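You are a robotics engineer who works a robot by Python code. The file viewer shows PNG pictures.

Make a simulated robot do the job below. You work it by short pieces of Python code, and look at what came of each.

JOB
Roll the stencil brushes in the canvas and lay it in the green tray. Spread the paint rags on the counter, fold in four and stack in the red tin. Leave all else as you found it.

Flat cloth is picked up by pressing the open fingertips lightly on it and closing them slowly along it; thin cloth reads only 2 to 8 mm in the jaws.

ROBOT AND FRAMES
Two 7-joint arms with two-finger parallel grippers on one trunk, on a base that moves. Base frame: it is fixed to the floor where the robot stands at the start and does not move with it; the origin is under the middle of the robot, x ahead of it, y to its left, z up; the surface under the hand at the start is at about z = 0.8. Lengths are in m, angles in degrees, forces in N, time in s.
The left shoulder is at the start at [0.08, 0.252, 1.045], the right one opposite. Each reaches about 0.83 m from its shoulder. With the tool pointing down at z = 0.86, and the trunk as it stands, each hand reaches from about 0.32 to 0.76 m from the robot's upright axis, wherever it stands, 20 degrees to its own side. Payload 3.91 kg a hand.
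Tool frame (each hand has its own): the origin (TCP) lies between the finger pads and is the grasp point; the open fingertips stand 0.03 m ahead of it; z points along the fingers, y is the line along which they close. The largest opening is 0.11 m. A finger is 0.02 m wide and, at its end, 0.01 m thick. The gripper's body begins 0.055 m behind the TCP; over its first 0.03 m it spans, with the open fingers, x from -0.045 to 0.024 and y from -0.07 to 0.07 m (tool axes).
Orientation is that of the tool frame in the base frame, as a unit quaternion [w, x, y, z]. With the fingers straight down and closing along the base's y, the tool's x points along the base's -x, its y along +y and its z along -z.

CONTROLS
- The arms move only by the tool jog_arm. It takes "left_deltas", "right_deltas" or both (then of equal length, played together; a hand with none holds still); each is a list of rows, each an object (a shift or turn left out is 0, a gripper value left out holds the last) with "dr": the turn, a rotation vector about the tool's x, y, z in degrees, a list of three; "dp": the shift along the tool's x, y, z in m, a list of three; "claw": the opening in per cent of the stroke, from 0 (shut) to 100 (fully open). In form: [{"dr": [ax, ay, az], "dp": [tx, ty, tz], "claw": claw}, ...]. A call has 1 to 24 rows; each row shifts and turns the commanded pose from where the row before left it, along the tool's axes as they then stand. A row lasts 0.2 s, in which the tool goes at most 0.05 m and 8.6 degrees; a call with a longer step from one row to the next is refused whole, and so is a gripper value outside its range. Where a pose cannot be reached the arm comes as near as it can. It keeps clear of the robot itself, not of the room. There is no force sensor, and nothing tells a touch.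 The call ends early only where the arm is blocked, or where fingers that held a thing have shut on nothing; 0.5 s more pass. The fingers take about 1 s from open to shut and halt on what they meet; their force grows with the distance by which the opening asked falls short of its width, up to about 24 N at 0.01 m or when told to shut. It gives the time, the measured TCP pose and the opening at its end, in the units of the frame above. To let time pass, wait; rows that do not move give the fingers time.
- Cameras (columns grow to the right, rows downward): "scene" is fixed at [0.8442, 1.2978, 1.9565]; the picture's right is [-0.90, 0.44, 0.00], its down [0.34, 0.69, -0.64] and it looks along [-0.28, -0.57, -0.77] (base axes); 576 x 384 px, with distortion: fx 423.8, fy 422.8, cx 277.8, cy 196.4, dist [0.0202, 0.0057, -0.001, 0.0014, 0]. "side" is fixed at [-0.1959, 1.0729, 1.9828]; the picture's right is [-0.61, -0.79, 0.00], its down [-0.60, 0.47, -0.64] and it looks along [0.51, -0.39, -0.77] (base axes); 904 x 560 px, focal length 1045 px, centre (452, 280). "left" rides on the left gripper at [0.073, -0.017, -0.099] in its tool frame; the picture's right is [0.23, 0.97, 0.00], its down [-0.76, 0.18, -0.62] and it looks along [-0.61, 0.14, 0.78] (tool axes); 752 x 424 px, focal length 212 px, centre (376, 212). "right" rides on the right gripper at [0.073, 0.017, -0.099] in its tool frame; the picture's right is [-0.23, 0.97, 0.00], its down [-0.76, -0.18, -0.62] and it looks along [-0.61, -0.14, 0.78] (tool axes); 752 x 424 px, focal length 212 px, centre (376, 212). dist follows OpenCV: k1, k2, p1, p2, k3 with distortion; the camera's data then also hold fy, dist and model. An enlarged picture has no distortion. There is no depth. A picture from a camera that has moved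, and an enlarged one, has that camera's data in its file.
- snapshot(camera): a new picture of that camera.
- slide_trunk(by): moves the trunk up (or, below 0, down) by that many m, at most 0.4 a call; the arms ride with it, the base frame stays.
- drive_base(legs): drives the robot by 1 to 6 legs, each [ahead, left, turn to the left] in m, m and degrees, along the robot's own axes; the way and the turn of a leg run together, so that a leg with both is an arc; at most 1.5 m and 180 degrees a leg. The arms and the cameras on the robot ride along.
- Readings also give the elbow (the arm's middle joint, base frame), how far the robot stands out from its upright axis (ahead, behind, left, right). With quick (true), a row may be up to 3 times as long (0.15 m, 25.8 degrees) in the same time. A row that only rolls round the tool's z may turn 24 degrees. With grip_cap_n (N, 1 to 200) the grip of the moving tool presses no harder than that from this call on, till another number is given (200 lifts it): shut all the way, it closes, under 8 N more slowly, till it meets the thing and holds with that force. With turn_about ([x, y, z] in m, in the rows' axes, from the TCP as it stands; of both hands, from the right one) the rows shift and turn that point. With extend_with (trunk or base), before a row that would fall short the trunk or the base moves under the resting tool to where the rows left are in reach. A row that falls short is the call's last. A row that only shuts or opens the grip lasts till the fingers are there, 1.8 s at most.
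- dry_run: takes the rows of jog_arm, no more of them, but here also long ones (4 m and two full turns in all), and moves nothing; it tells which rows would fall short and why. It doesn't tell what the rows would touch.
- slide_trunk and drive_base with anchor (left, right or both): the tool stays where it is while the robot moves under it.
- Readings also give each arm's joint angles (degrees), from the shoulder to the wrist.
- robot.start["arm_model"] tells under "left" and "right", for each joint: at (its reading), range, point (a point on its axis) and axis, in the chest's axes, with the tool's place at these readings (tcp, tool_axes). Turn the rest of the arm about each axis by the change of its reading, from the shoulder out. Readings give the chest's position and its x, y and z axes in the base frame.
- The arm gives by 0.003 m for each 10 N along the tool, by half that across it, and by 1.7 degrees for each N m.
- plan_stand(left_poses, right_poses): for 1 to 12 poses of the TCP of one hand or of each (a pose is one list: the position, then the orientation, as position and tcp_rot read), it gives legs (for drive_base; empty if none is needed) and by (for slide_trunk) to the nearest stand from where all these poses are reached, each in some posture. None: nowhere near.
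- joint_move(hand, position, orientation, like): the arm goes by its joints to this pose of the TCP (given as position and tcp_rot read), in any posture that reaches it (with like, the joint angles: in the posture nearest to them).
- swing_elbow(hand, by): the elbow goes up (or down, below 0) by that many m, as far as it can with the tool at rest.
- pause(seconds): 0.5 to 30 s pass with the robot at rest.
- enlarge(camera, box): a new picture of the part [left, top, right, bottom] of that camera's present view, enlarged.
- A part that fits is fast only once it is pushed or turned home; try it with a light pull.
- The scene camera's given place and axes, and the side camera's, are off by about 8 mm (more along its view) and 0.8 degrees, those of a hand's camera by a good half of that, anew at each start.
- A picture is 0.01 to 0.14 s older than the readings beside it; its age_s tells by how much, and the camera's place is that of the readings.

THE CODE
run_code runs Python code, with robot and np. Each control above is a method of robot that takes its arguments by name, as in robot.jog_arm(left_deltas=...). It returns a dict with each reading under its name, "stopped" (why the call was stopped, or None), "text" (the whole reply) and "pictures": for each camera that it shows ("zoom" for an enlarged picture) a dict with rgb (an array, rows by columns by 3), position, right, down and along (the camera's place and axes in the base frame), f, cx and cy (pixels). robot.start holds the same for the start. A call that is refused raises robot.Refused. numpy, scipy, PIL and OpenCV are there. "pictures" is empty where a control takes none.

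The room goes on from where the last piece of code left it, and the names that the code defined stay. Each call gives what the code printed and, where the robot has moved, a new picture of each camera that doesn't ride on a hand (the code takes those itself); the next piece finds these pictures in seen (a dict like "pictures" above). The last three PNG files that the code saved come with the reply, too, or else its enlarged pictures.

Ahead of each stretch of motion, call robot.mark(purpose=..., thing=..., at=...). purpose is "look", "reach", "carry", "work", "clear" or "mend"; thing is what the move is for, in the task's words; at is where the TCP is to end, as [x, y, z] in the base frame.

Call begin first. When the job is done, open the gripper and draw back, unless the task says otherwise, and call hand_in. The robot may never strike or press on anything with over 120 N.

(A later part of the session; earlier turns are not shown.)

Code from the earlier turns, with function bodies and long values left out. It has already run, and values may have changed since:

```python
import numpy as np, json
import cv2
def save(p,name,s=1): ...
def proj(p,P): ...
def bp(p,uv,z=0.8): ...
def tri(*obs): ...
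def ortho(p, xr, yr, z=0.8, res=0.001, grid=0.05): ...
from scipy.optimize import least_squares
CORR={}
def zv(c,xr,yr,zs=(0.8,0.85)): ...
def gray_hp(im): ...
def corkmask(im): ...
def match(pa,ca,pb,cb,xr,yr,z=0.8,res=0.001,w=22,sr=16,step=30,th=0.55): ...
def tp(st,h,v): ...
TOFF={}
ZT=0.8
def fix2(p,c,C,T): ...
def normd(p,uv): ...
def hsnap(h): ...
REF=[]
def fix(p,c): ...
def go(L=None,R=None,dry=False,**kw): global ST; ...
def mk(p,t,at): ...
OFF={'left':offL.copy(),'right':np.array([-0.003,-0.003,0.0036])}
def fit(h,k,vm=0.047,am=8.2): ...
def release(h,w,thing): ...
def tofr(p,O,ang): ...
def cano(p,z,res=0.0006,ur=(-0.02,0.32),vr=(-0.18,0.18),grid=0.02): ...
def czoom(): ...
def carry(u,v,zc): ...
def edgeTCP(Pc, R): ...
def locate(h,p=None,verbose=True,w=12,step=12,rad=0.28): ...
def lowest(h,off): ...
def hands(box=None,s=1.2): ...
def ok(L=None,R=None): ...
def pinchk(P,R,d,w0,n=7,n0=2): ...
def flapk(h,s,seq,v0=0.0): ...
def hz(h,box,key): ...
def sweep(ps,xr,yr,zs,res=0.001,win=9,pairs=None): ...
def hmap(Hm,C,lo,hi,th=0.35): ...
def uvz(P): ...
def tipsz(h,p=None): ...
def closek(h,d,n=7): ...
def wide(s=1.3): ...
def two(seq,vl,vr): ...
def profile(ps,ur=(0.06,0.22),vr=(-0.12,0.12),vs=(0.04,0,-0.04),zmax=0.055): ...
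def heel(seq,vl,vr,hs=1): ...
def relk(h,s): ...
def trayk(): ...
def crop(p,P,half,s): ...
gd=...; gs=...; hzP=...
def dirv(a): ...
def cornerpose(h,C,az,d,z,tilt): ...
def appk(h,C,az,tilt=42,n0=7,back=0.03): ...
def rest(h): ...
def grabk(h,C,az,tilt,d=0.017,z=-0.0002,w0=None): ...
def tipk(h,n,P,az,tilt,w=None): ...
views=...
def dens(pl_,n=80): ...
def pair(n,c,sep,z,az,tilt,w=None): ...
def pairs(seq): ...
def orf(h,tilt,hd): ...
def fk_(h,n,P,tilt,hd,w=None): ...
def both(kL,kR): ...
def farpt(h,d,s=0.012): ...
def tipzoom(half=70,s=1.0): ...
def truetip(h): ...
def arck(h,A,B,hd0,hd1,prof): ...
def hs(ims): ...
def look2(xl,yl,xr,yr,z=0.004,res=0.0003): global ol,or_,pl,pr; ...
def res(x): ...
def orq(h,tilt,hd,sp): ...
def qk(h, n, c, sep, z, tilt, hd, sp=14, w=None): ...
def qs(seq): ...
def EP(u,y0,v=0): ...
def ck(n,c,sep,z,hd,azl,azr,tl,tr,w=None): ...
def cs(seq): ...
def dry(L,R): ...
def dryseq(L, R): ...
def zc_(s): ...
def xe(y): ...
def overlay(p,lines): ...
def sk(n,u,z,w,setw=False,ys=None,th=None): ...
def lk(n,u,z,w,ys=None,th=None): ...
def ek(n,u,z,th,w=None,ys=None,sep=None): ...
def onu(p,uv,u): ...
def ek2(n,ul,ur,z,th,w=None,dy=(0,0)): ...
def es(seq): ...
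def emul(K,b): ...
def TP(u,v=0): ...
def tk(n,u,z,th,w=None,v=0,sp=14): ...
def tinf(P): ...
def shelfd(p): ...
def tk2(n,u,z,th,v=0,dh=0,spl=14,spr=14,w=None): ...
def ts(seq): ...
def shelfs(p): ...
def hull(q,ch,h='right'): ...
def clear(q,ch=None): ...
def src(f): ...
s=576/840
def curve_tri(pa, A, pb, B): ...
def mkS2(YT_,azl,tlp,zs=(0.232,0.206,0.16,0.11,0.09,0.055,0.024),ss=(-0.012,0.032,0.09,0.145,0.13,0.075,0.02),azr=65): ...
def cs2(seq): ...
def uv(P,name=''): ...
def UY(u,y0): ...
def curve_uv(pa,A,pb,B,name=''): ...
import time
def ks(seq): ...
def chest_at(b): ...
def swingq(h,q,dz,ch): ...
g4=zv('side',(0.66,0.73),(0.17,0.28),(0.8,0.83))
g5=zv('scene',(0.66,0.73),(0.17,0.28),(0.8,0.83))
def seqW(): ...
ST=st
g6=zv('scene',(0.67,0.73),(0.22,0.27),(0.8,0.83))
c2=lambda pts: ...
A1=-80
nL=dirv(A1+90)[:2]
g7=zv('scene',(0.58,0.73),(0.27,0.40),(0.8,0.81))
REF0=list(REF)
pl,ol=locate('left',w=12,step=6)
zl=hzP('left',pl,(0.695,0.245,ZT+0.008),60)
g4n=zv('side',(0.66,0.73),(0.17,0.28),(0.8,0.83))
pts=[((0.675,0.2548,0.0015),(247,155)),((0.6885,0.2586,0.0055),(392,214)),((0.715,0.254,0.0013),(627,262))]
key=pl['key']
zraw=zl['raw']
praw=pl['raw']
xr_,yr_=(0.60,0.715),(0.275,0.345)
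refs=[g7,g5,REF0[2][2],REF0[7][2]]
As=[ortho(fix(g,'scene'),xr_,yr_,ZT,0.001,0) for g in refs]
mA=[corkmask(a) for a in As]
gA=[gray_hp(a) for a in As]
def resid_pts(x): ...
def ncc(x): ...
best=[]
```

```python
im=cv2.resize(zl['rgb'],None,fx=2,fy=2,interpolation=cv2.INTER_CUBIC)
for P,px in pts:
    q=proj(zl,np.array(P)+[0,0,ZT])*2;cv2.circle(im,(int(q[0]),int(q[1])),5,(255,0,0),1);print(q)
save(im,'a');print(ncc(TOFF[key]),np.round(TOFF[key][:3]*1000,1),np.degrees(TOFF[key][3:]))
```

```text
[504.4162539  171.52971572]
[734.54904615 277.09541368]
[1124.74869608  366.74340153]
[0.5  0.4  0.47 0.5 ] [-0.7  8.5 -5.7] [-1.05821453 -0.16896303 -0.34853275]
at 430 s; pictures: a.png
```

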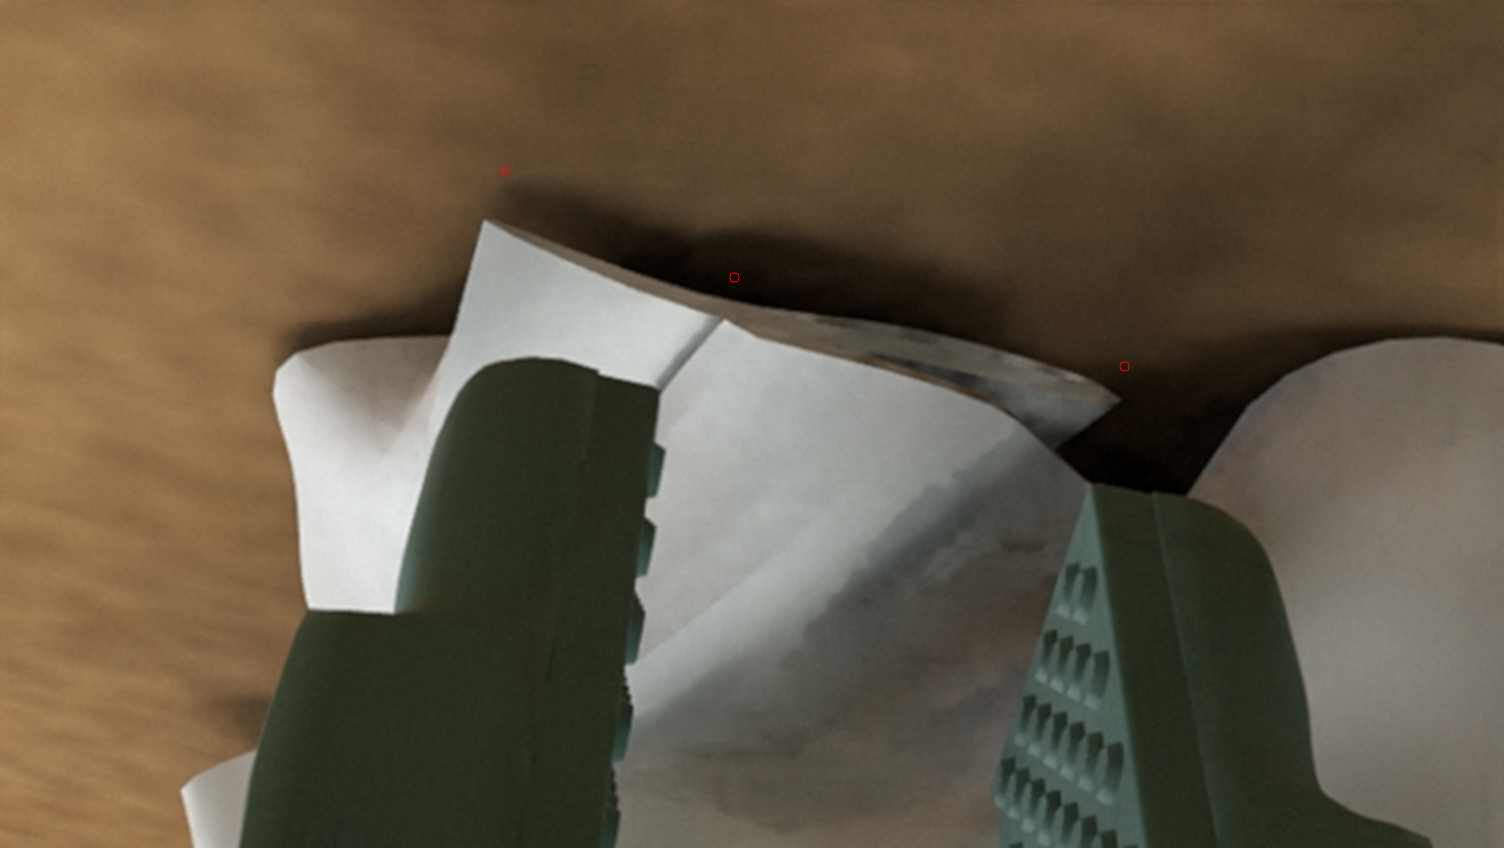

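```python
pts=[((0.675,0.2548,0.0015),np.array((486,221))*0.6),((0.6885,0.2586,0.0055),np.array((724,319))*0.6),((0.715,0.254,0.0013),np.array((1120,399))*0.6)]
best=[];tip=tp(ST,'left',(0,0,0.03));c0=np.array(praw['position'])
for dz in np.arange(-0.009,0.0021,0.001):
  for rx in(-1,-0.5,0,0.5,1):
    f=lambda v:np.r_[resid_pts(np.r_[v[0],v[1],dz,np.radians(rx),v[2],v[3]])/5,(np.degrees(v[2:])-[-0.4,-0.5])/0.3]
    r=least_squares(f,[0,0,0,0],x_scale=0.003);x=np.r_[r.x[:2],dz,np.radians(rx),r.x[2:]]
    best.append((round(np.mean(ncc(x)),3),np.round(x[:3]*1000,1),np.round(np.degrees(x[3:]),2),round(r.cost,1),np.round((x[:3]+np.cross(x[3:],tip-c0))*1000,1)))
for b in sorted(best,key=lambda b:-b[0])[:10]: print(b)
```

```text
(np.float64(0.48), array([-0.2,  5.3, -4. ]), array([ 1.  , -0.49, -0.55]), np.float64(0.7), array([-1. ,  5.8, -6. ]))
(np.float64(0.46), array([ 0.2,  3.5, -5. ]), array([ 1.  , -0.52, -0.53]), np.float64(0.8), array([-0.6,  4. , -7. ]))
(np.float64(0.46), array([-0.5,  7. , -3. ]), array([ 1.  , -0.45, -0.56]), np.float64(1.1), array([-1.4,  7.5, -5. ]))
(np.float64(0.457), array([-0.3,  6.3, -5. ]), array([ 0.5 , -0.48, -0.55]), np.float64(0.7), array([-1.1,  6.3, -5.8]))
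(np.float64(0.447), array([ 0.1,  4.5, -6. ]), array([ 0.5 , -0.51, -0.53]), np.float64(0.8), array([-0.7,  4.5, -6.8]))
(np.float64(0.428), array([ 0. ,  5.4, -7. ]), array([ 0.  , -0.51, -0.54]), np.float64(0.7), array([-0.8,  5.1, -6.6]))
(np.float64(0.422), array([ 0.4,  3.6, -8. ]), array([ 0.  , -0.55, -0.52]), np.float64(1.2), array([-0.3,  3.2, -7.6]))
(np.float64(0.418), array([ 0.4,  2.7, -7. ]), array([ 0.5 , -0.55, -0.52]), np.float64(1.4), array([-0.3,  2.8, -7.8]))
(np.float64(0.418), array([-0.6,  8.1, -4. ]), array([ 0.5 , -0.44, -0.57]), np.float64(1.2), array([-1.5,  8.1, -4.9]))
(np.float64(0.41), array([ 0.5,  1.7, -6. ]), array([ 1.  , -0.56, -0.51]), np.float64(1.5), array([-0.2,  2.3, -7.9]))
at 430 s; pictures: none, as the robot has not moved
```

```python
x=np.r_[-0.0002,0.005,-0.0045,np.radians([0.8,-0.5,-0.55])];TOFF[key]=x
for rep in range(2):
    ms=[]
    for xr,yr,a in REF:
        x2=(max(xr[0]-0.03,0.45),min(xr[1]+0.03,0.74));y2=(max(yr[0]-0.03,0.15),min(yr[1]+0.03,0.40))
        if x2[1]-x2[0]<0.06 or y2[1]-y2[0]<0.06: continue
        ms+=match(a,'scene',praw,'left',x2,y2,z=ZT,sr=4,step=5,w=11,th=0.66)
    W=np.array([m[6] for m in ms]);uv_=np.array([m[5] for m in ms]);n=np.array([normd(praw,u) for u in uv_])
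    def f(x):
        q=fix2(praw,'left',CORR,{key:x});d=n@np.stack([q['right'],q['down'],q['along']])
        hit=(q['position']+d*((ZT-q['position'][2])/d[:,2])[:,None])
        return np.r_[((hit-W)[:,:2]/0.002).ravel(),resid_pts(x)/4,(np.degrees(x[3:])-[0.7,-0.55,-0.5])/0.4]
    r=least_squares(f,x,loss='cauchy',x_scale=0.003);x=r.x;TOFF[key]=x
    ol=x[:3]+np.cross(x[3:],tip-c0);print(len(ms),np.round(ol*1000,1),np.round(np.degrees(x[3:]),2),np.median(abs(r.fun[:-9]))*2,np.round(resid_pts(x)),ncc(x),W[:,0].min(),W[:,1].max())
print(lowest('left',ol))
```

```text
1492 [-1.5  6.6 -5. ] [ 1.44 -0.51 -0.13] 0.13250220956070868 [ 6. -7.  3. -5. -1.  0.] [0.51 0.43 0.53 0.55] 0.505 0.335
1508 [-1.5  6.6 -5. ] [ 1.44 -0.52 -0.12] 0.11696364176180807 [ 6. -7.  3. -5. -2.  0.] [0.51 0.43 0.53 0.55] 0.505 0.335
[16.6, 16.6]
at 430 s; pictures: none, as the robot has not moved
```

```python
OFF['left']=ol.copy()
W0=0.019;Rr_=np.array([0.6848,0.2475]);Cc=Rr_+W0/2*nL
P,Rm=cornerpose('left',Cc,A1,0,0.0013,40)
L=[(2,)+cornerpose('left',Cc,A1,-0.005,0.009,40)+(W0,)]+pinchk(P,Rm,-np.r_[nL,0]*(W0/2-0.001),W0,n=5,n0=2)
if ok(L):
    mk('reach','paint rags',P);go(L=L);tipzoom(70)
```

```text
left [0.6858 0.2528 0.8387] off mm [0.5 0.3 1.9] deg [ 0.  -0.1  0.1] w 0.0018 [66.2, 13.6, -47.8, 34.9, 84.8, -62.6, -75.6]
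right [0.5446 0.0235 0.9218] off mm [ 0.  -0.   0.1] deg [ 0.1 -0.1  0.3] w 0.0286 [45.9, 19.2, -36.6, 97.5, 43.0, -85.4, -12.0]
at 432 s; pictures: scene, side, tips.png
```

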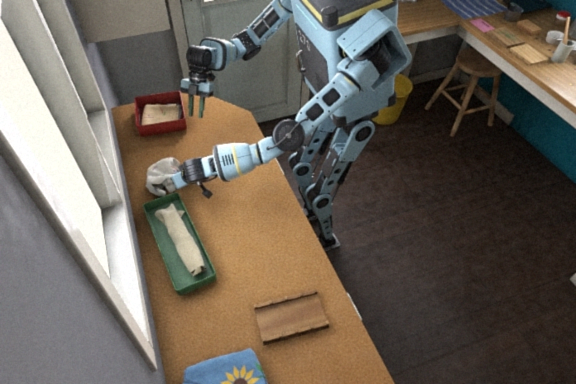

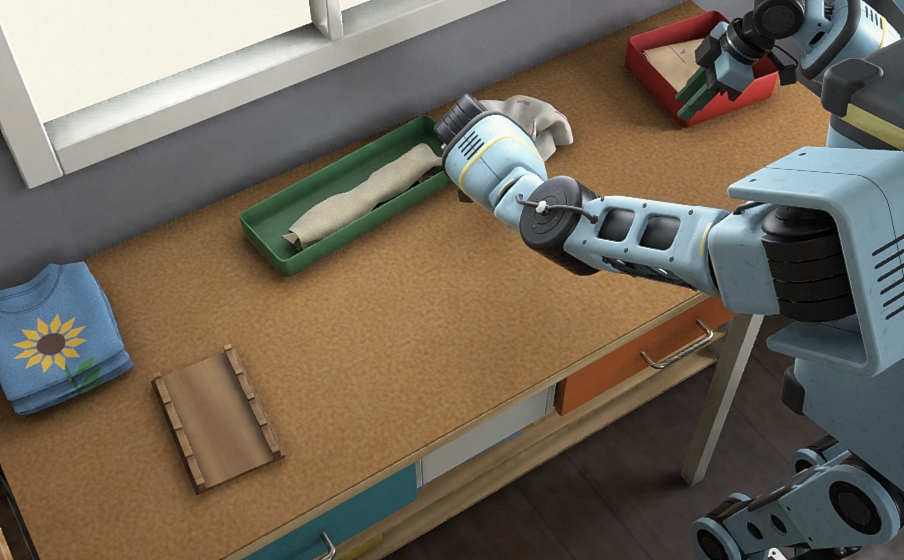

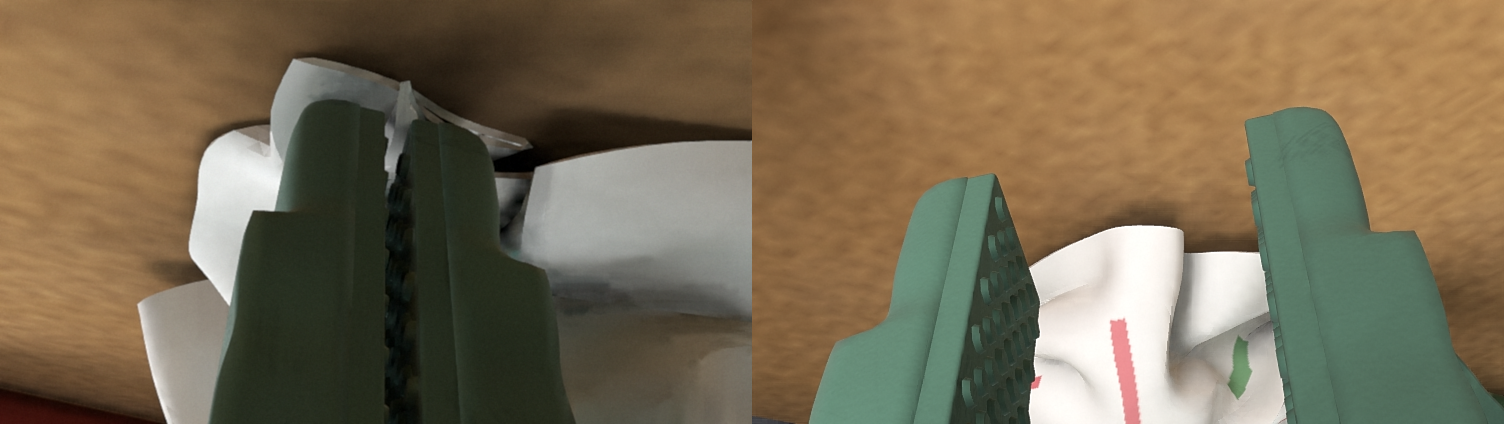

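```python
L=fit('left',[tipk('left',2,(0.68,0.247,0.04),-78,39),tipk('left',4,(0.615,0.28,0.12),-58,35)])
if ok(L):
    mk('work','paint rags',L[-1][1]);go(L=L);hands();views((0.58,0.82),(0.09,0.32),(0.8,0.93))
```

```text
left [0.6066 0.2879 0.9514] off mm [-0.8 -0.1  0.7] deg [0.2 0.1 0.3] w 0.0018 [58.2, 38.9, -50.6, 95.0, 64.7, -65.8, -11.6]
right [0.5447 0.0234 0.9217] off mm [ 0.1 -0.1  0. ] deg [ 0.1 -0.1  0.3] w 0.0286 [45.9, 19.2, -36.6, 97.4, 43.0, -85.4, -12.0]
at 435 s; pictures: scene, side, hands.png, g.png
```

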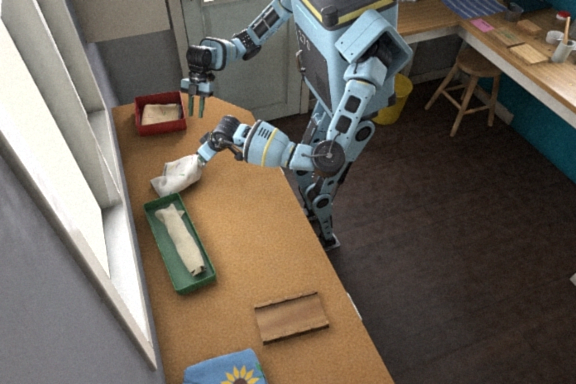

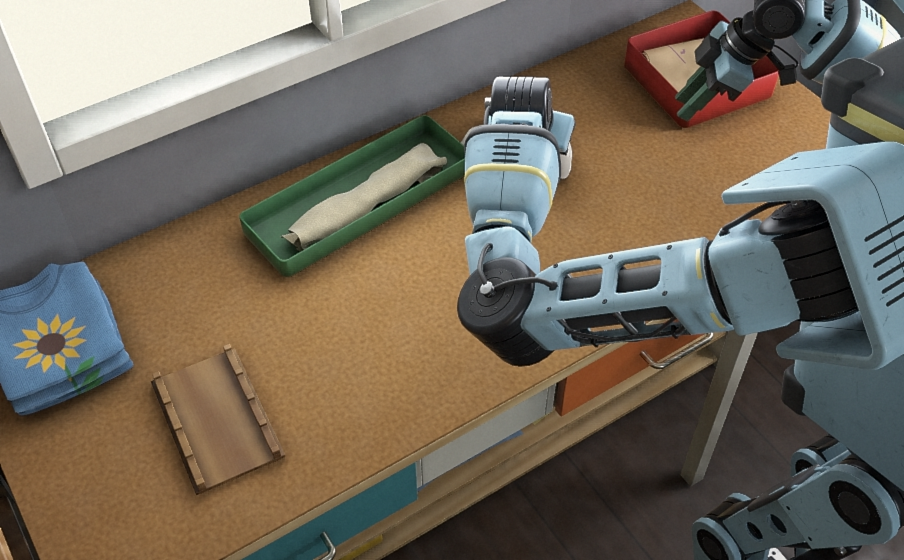

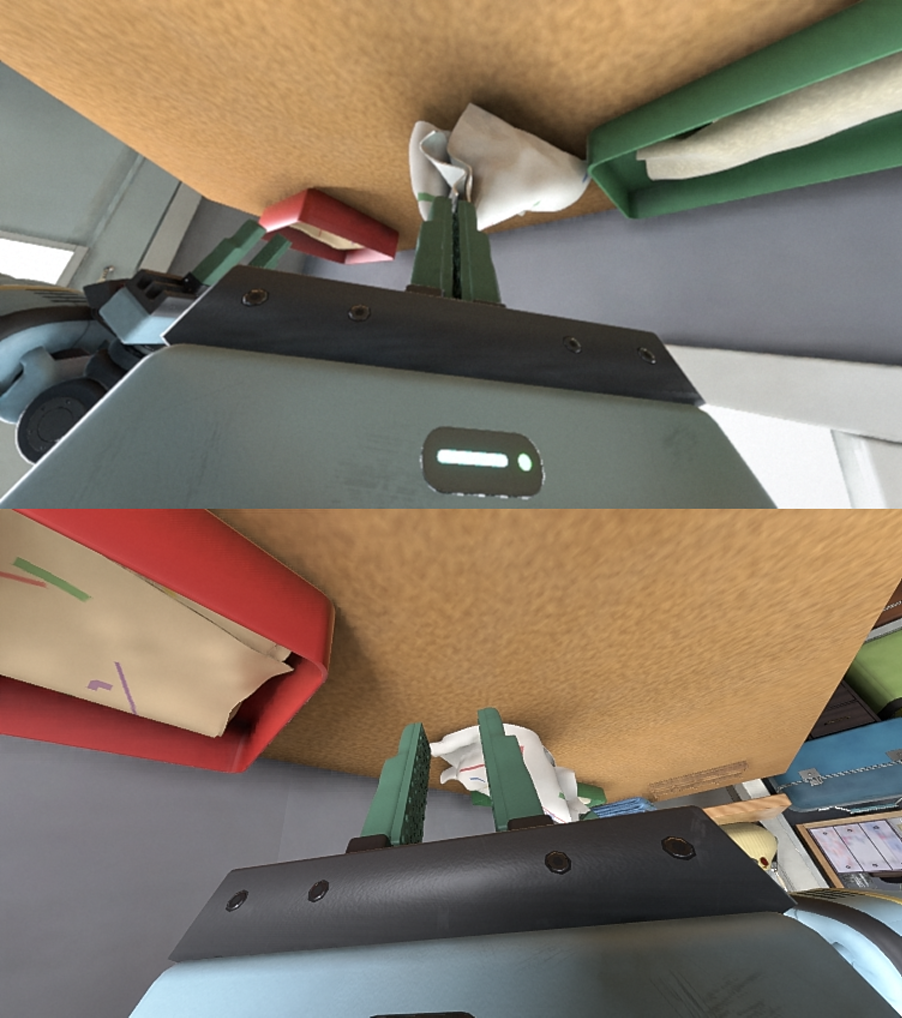

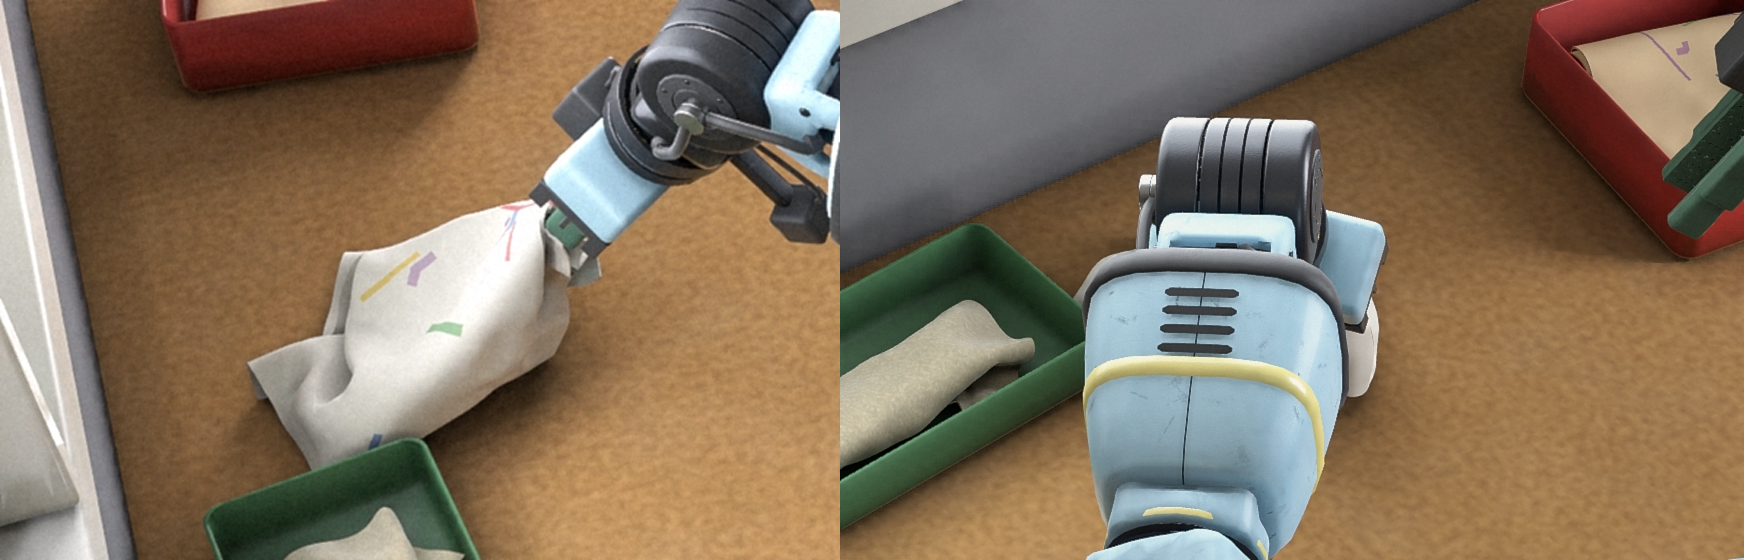

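```python
REF[:]=REF0+[((0.58,0.73),(0.27,0.40),g7)]
OFF['left']=np.array([-0.003,0.002,-0.003])
pl,ol=locate('left');pr,or_=locate('right')
zl=hz('left',[300,70,520,194],pl['key']);zr=hz('right',[340,160,520,262],pr['key'])
save(np.vstack([cv2.resize(zl['rgb'],None,fx=1.6,fy=1.6,interpolation=cv2.INTER_CUBIC),cv2.resize(zr['rgb'],None,fx=1.6,fy=1.6,interpolation=cv2.INTER_CUBIC)]),'a')
g5=zv('scene',(0.62,0.80),(0.14,0.30),(0.8,0.9));save(g5['rgb'],'b',2)
```

```text
left n 588 tip offset mm [-2.1  2.3 -3.6] rot [ 0.46 -0.26 -0.5 ] sd [0.2 0.1 0.2] rms 0.17
right n 662 tip offset mm [0.6 0.5 6.5] rot [-0.06  0.09 -0.09] sd [0.1 0.1 0.2] rms 0.14
at 435 s; pictures: a.png, b.png
```

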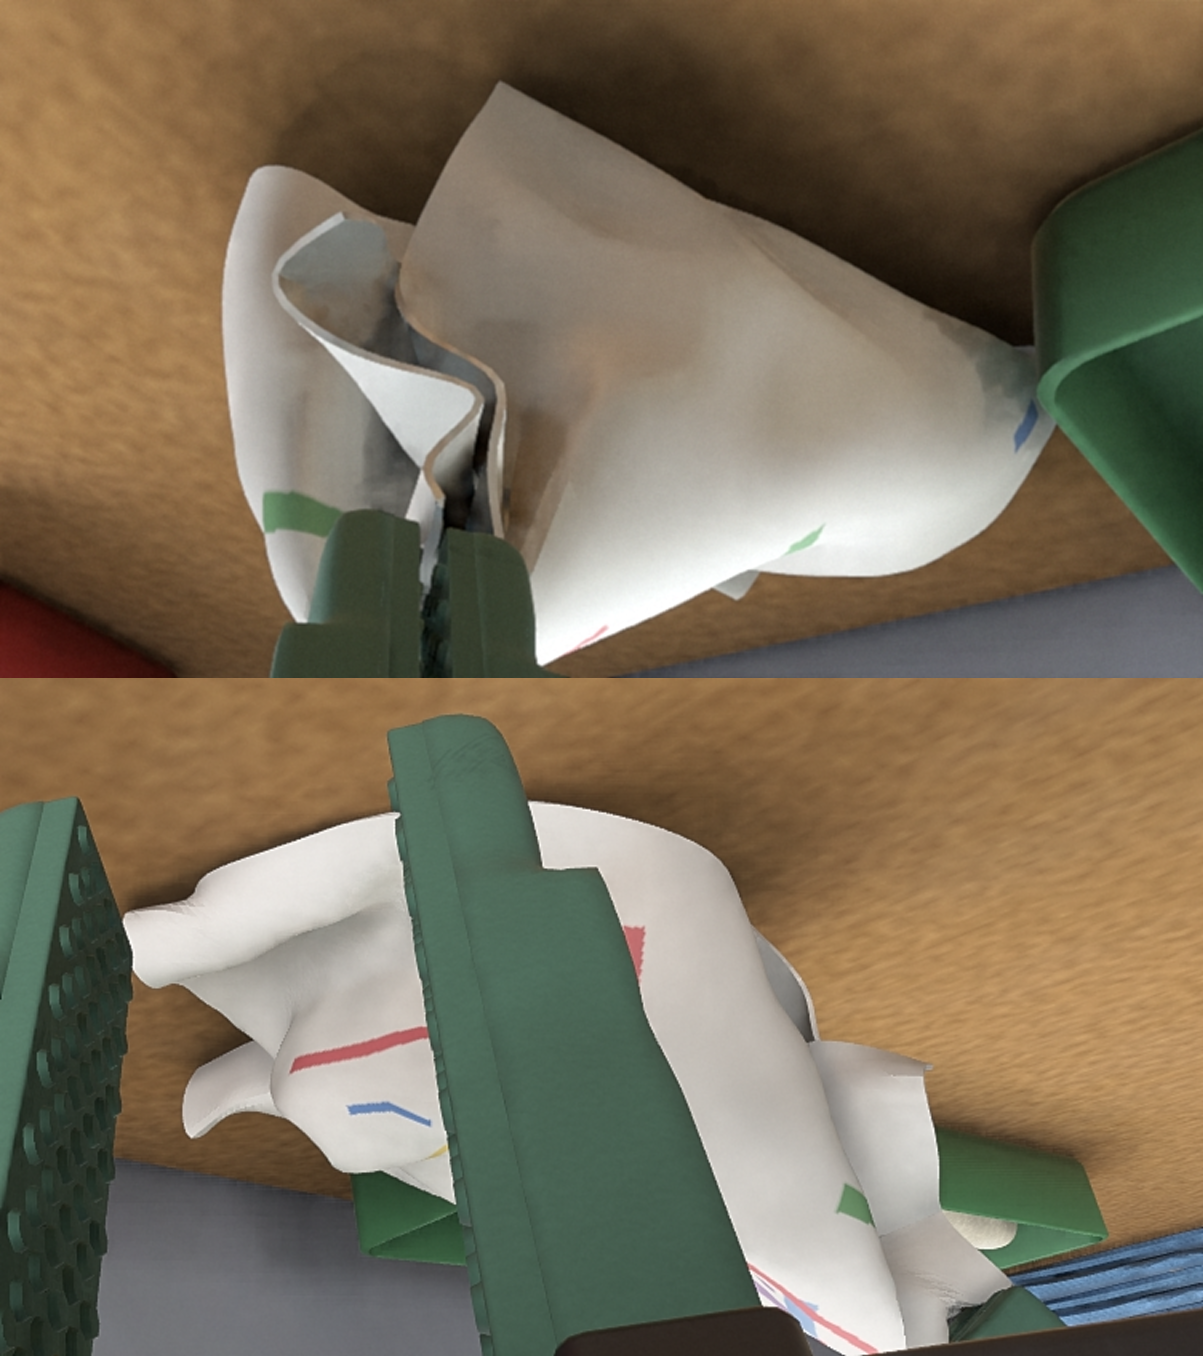

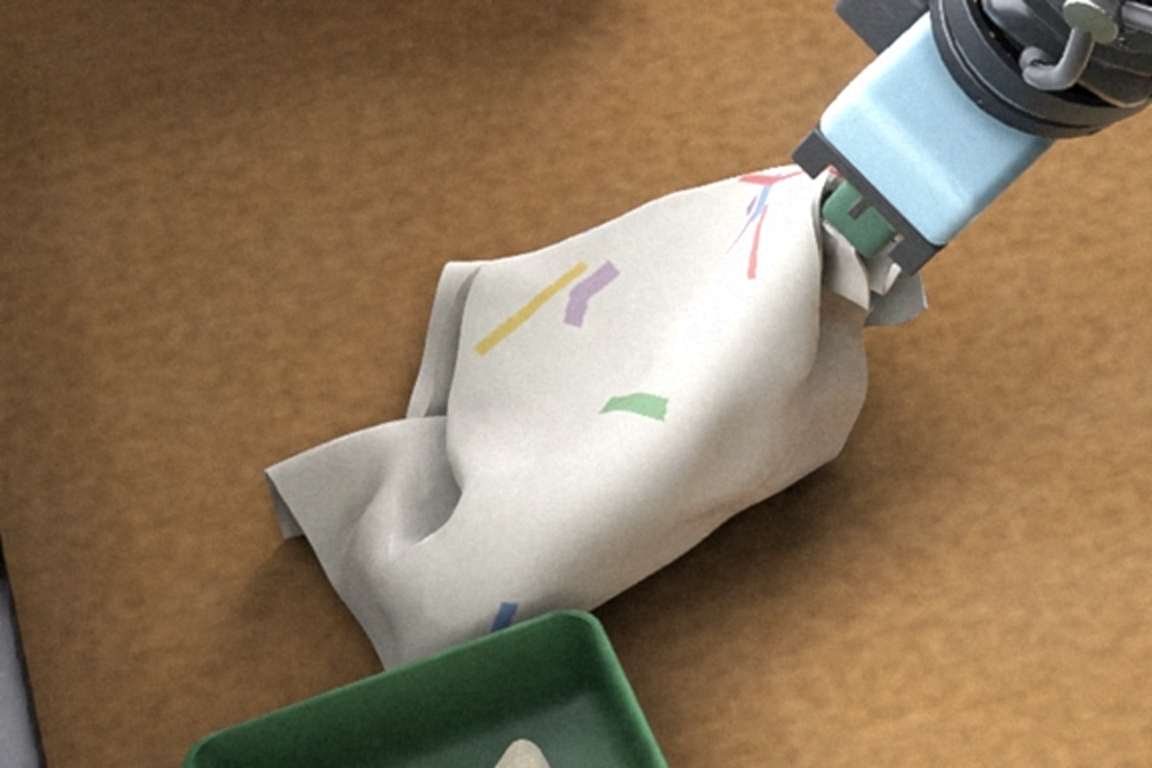

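```python
OFF['left']=ol.copy()
L=fit('left',[tipk('left',4,(0.60,0.265,0.24),-52,32),tipk('left',3,(0.575,0.25,0.31),-48,30)])
if ok(L):
    mk('mend','paint rags',L[-1][1]);go(L=L);time.sleep(1.5)
    pl,ol=locate('left');pr,or_=locate('right');hands();views((0.52,0.66),(0.16,0.32),(0.8,1.12))
    zl=hz('left',[270,20,530,167],pl['key']);save(zl['rgb'],'a',1.6)
```

```text
left [0.5673 0.2581 1.1413] off mm [ 0.2 -0.7  0.5] deg [ 0.3 -0.1 -0.2] w 0.0018 [78.5, 35.1, -47.8, 108.1, 68.8, -93.5, 16.7]
right [0.5448 0.0236 0.9218] off mm [0.2 0.1 0.1] deg [ 0.1 -0.1  0.3] w 0.0286 [46.0, 19.2, -36.6, 97.6, 43.0, -85.5, -12.0]
left n 152 tip offset mm [ 1.   1.5 -4.1] rot [ 0.08  0.13 -0.45] sd [1.3 1.1 1.7] rms 0.22
right n 704 tip offset mm [0.6 0.5 6.5] rot [-0.07  0.11 -0.07] sd [0.1 0.1 0.1] rms 0.14
at 440 s; pictures: scene, side, hands.png, g.png, a.png
```

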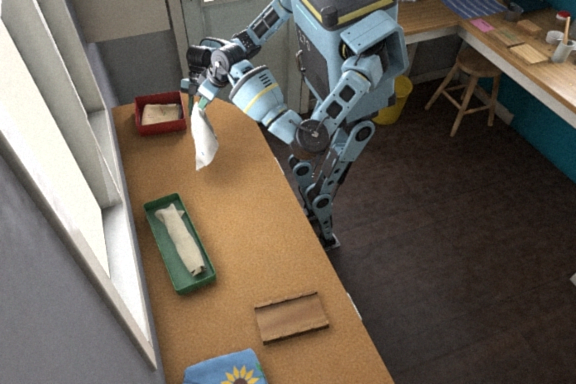

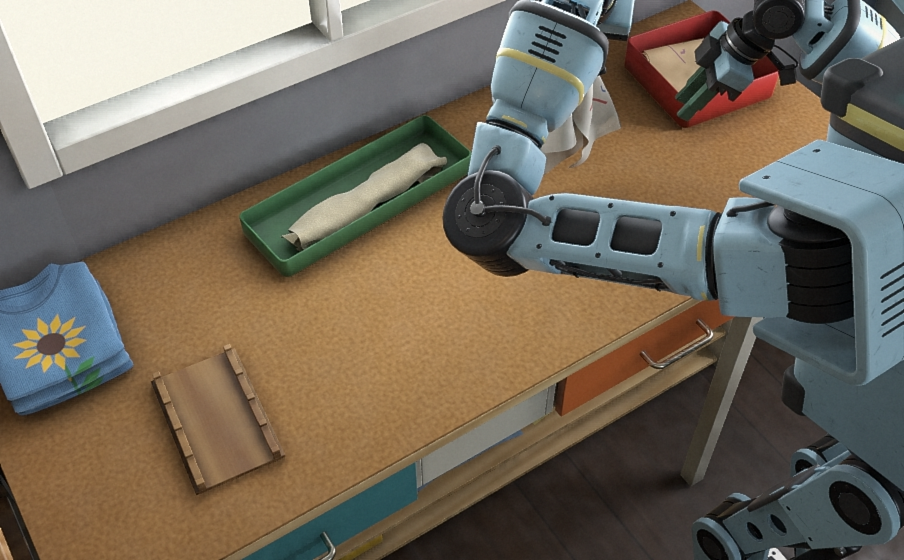

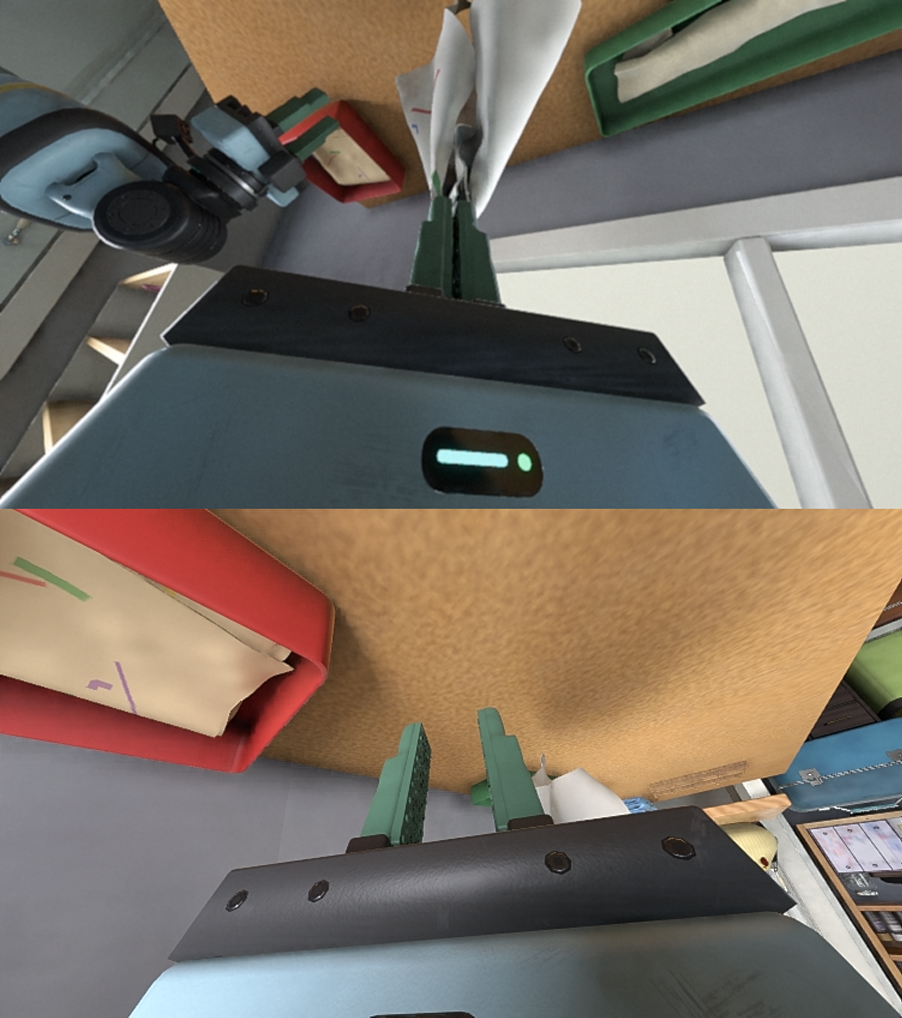

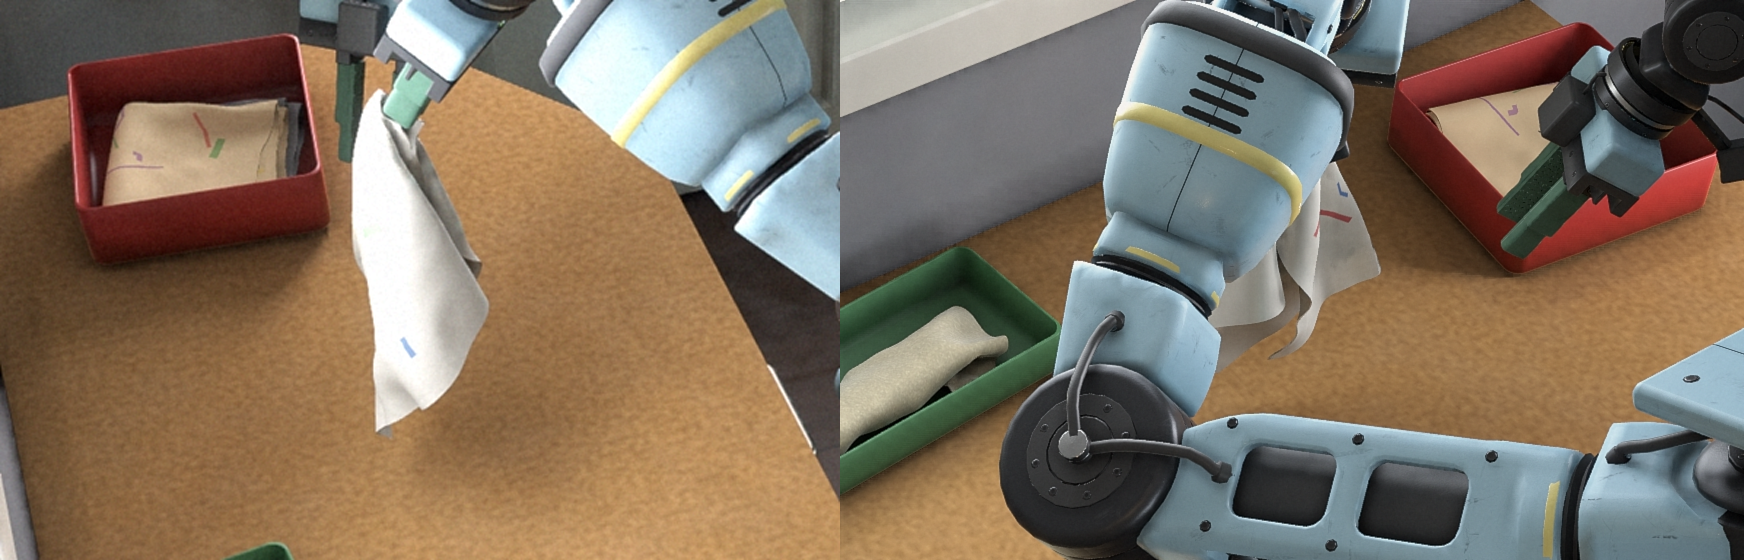

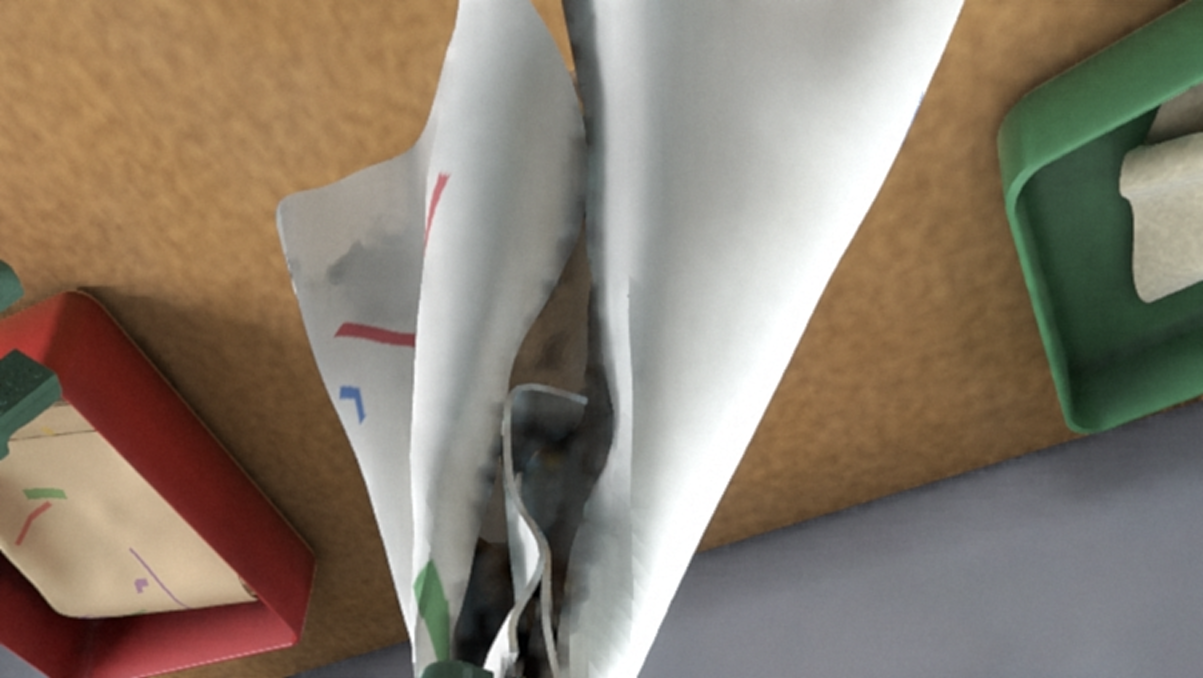

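```python
views((0.55,0.64),(0.16,0.30),(0.8,0.95))
zl=hz('left',[290,0,510,124],pl['key']);zr=hz('right',[420,190,560,269],pr['key'])
save(hs([zl['rgb'],zr['rgb']]),'a',1.2)
```

```text
at 440 s; pictures: g.png, a.png
```

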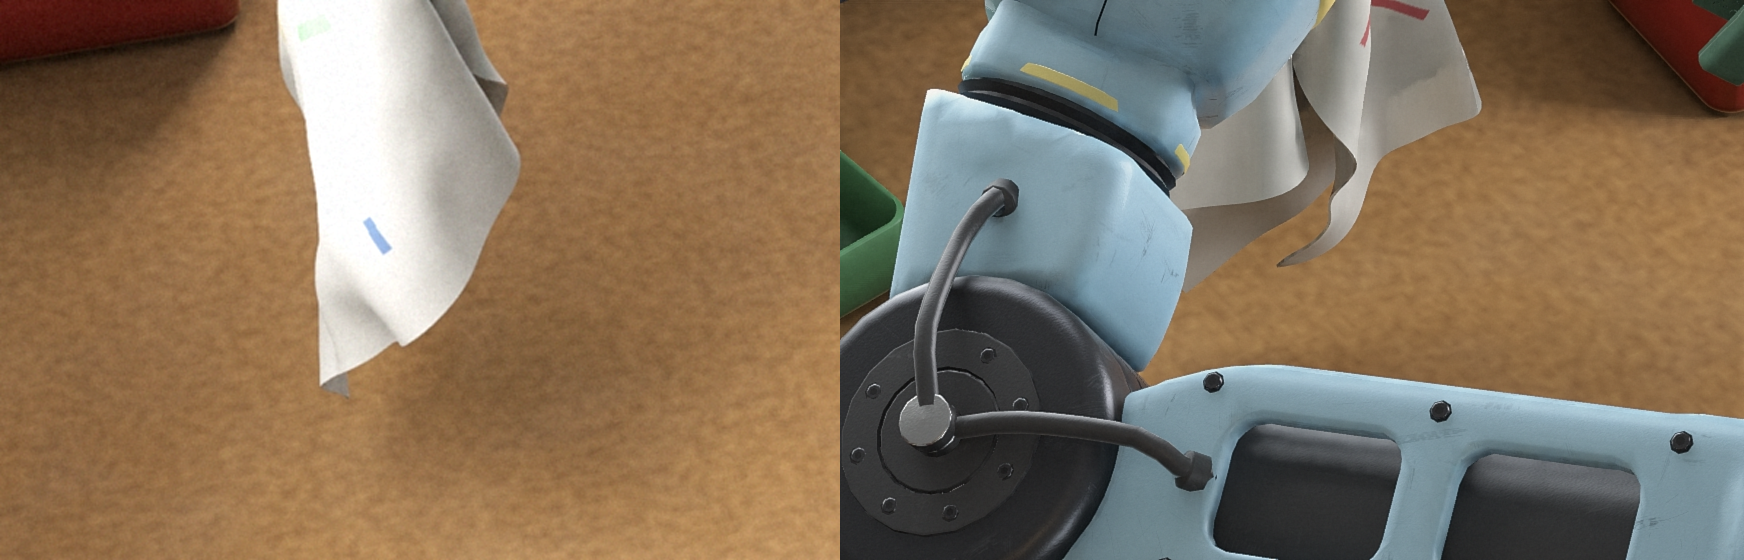

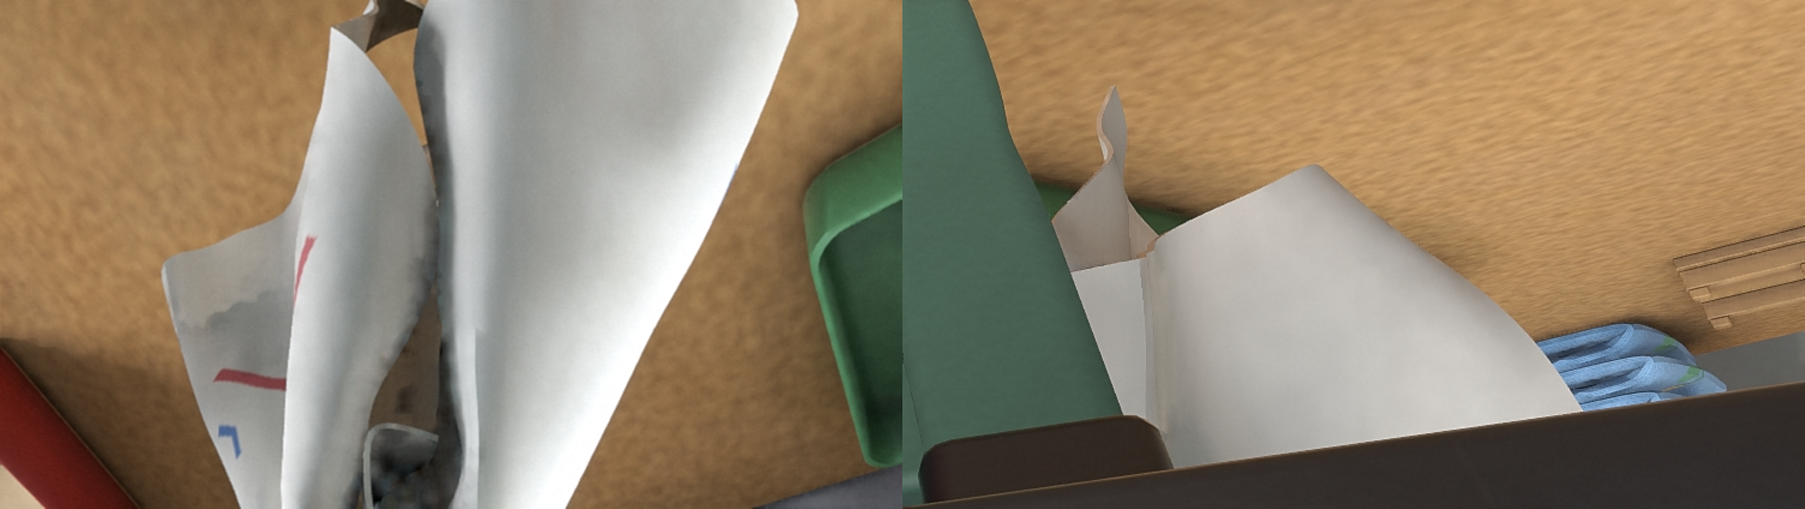

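```python
def T(n,*o):
    P,e=tri(*o);print(n,np.round(P-[0,0,ZT],4),e);return P
r_=lambda x,y:(zr,((x-902)/1.2,y/1.2));l_=lambda x,y:(zl,(x/1.2,y/1.2));s_=lambda x,y:(gs,(x*s,y*s));d_=lambda x,y:(gd,(x-840,y))
T('F1',d_(1277,266),r_(1115,86));T('F1/scene',d_(1277,266),s_(347,398));T('F1/scene r',r_(1115,86),s_(347,398))
T('r2 / scene a',r_(1315,165),s_(403,346));T('r2 / scene b',r_(1315,165),s_(347,398));T('r2 / scene c',r_(1315,165),s_(322,386))
T('lobe R',d_(1479,110),l_(165,260))
T('lobe mid',d_(1355,160),l_(331,29));T('lobe mid',d_(1355,160),s_(505,85))
T('lobe L',l_(797,10),s_(520,160))
print(truetip('left'))
```

```text
F1 [0.6068 0.2178 0.0473] [0.0019, 0.0019]
F1/scene [0.6217 0.2077 0.0113] [0.013, 0.013]
F1/scene r [0.6254 0.2476 0.0343] [0.0005, 0.0005]
r2 / scene a [0.5977 0.2635 0.0664] [0.0055, 0.0055]
r2 / scene b [0.6162 0.2804 0.061 ] [0.0163, 0.0163]
r2 / scene c [0.619  0.2746 0.0633] [0.0211, 0.0211]
lobe R [0.5725 0.151  0.1141] [0.0006, 0.0006]
lobe mid [0.5438 0.2494 0.1659] [0.0001, 0.0001]
lobe mid [0.5429 0.2497 0.1689] [0.0018, 0.0018]
lobe L [0.5668 0.3272 0.2095] [0.0035, 0.0035]
[0.57525228 0.24940201 1.11163841]
at 440 s; pictures: none, as the robot has not moved
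```

```python
OFF['left']=np.array([-0.002,0.002,-0.003])
L=fit('left',[tipk('left',4,(0.48,0.245,0.30),-28,24),tipk('left',3,(0.45,0.238,0.275),-18,20),tipk('left',3,(0.515,0.232,0.215),-14,14),tipk('left',3,(0.61,0.222,0.125),-12,8),tipk('left',3,(0.70,0.212,0.05),-12,6),tipk('left',2,(0.725,0.21,0.035),-12,6)])
if ok(L):
    mk('mend','paint rags',L[-1][1]);go(L=L)
    pl,ol=locate('left');pr,or_=locate('right');hands();views((0.44,0.76),(0.10,0.34),(0.8,0.85))
```

```text
left hand would fall short: row 17, 18 (row 17: the arm is stretched; short by 0.019 m and 0.0 degrees; the last pose is in reach with the trunk moved by -0.15 m; with extend_with the robot looks for a place from which the rows are in reach)
at 440 s; pictures: scene, side
```

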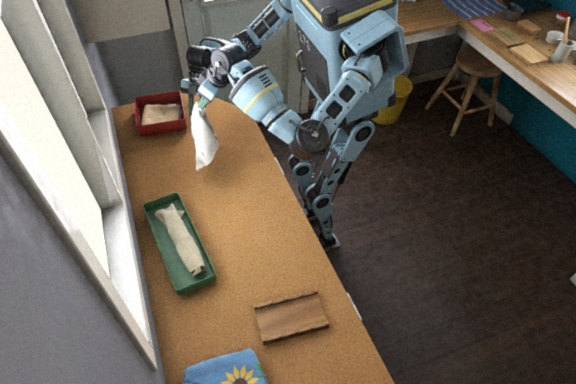

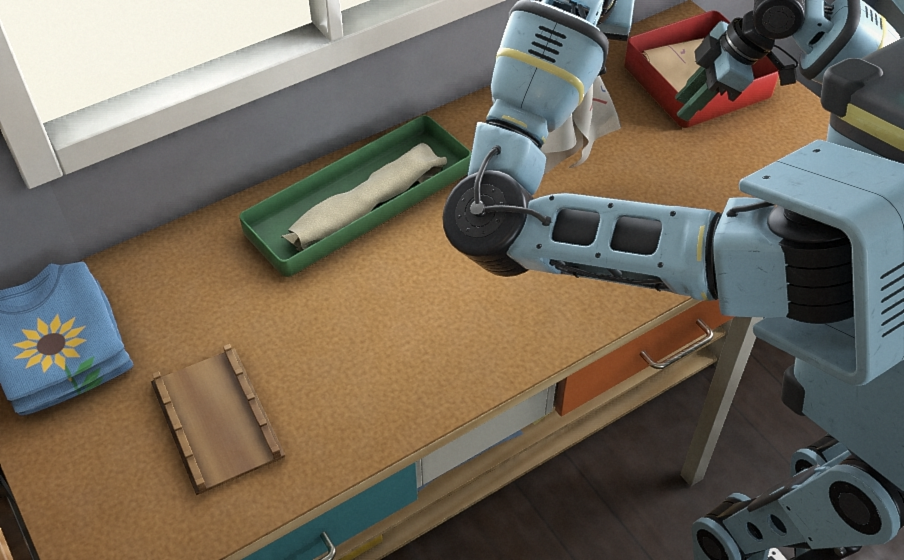

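```python
L=fit('left',[tipk('left',4,(0.45,0.25,0.30),-28,24),tipk('left',3,(0.405,0.243,0.275),-18,20),tipk('left',3,(0.47,0.237,0.215),-14,16),tipk('left',3,(0.565,0.228,0.125),-12,13),tipk('left',3,(0.655,0.219,0.05),-12,12),tipk('left',2,(0.68,0.216,0.035),-12,12)])
if ok(L):
    mk('mend','paint rags',L[-1][1]);go(L=L)
    pl,ol=locate('left');pr,or_=locate('right');hands();views((0.40,0.72),(0.10,0.34),(0.8,0.85))
```

```text
left [0.6752 0.2159 0.8683] off mm [-0.7  0.6 -0.2] deg [-0.  -0.   0.1] w 0.0018 [79.4, 10.2, -81.1, 49.6, 63.1, -69.4, 35.0]
right [0.5448 0.0236 0.922 ] off mm [0.2 0.1 0.3] deg [ 0.1 -0.1  0.3] w 0.0286 [46.0, 19.2, -36.6, 97.6, 43.0, -85.5, -12.0]
left n 384 tip offset mm [-1.6  4.  -2.4] rot [ 0.17 -0.26 -0.76] sd [0.1 0.2 0.1] rms 0.17
right n 430 tip offset mm [0.6 0.4 6.7] rot [-0.08  0.12 -0.05] sd [0.1 0.2 0.2] rms 0.15
at 444 s; pictures: scene, side, hands.png, g.png
```

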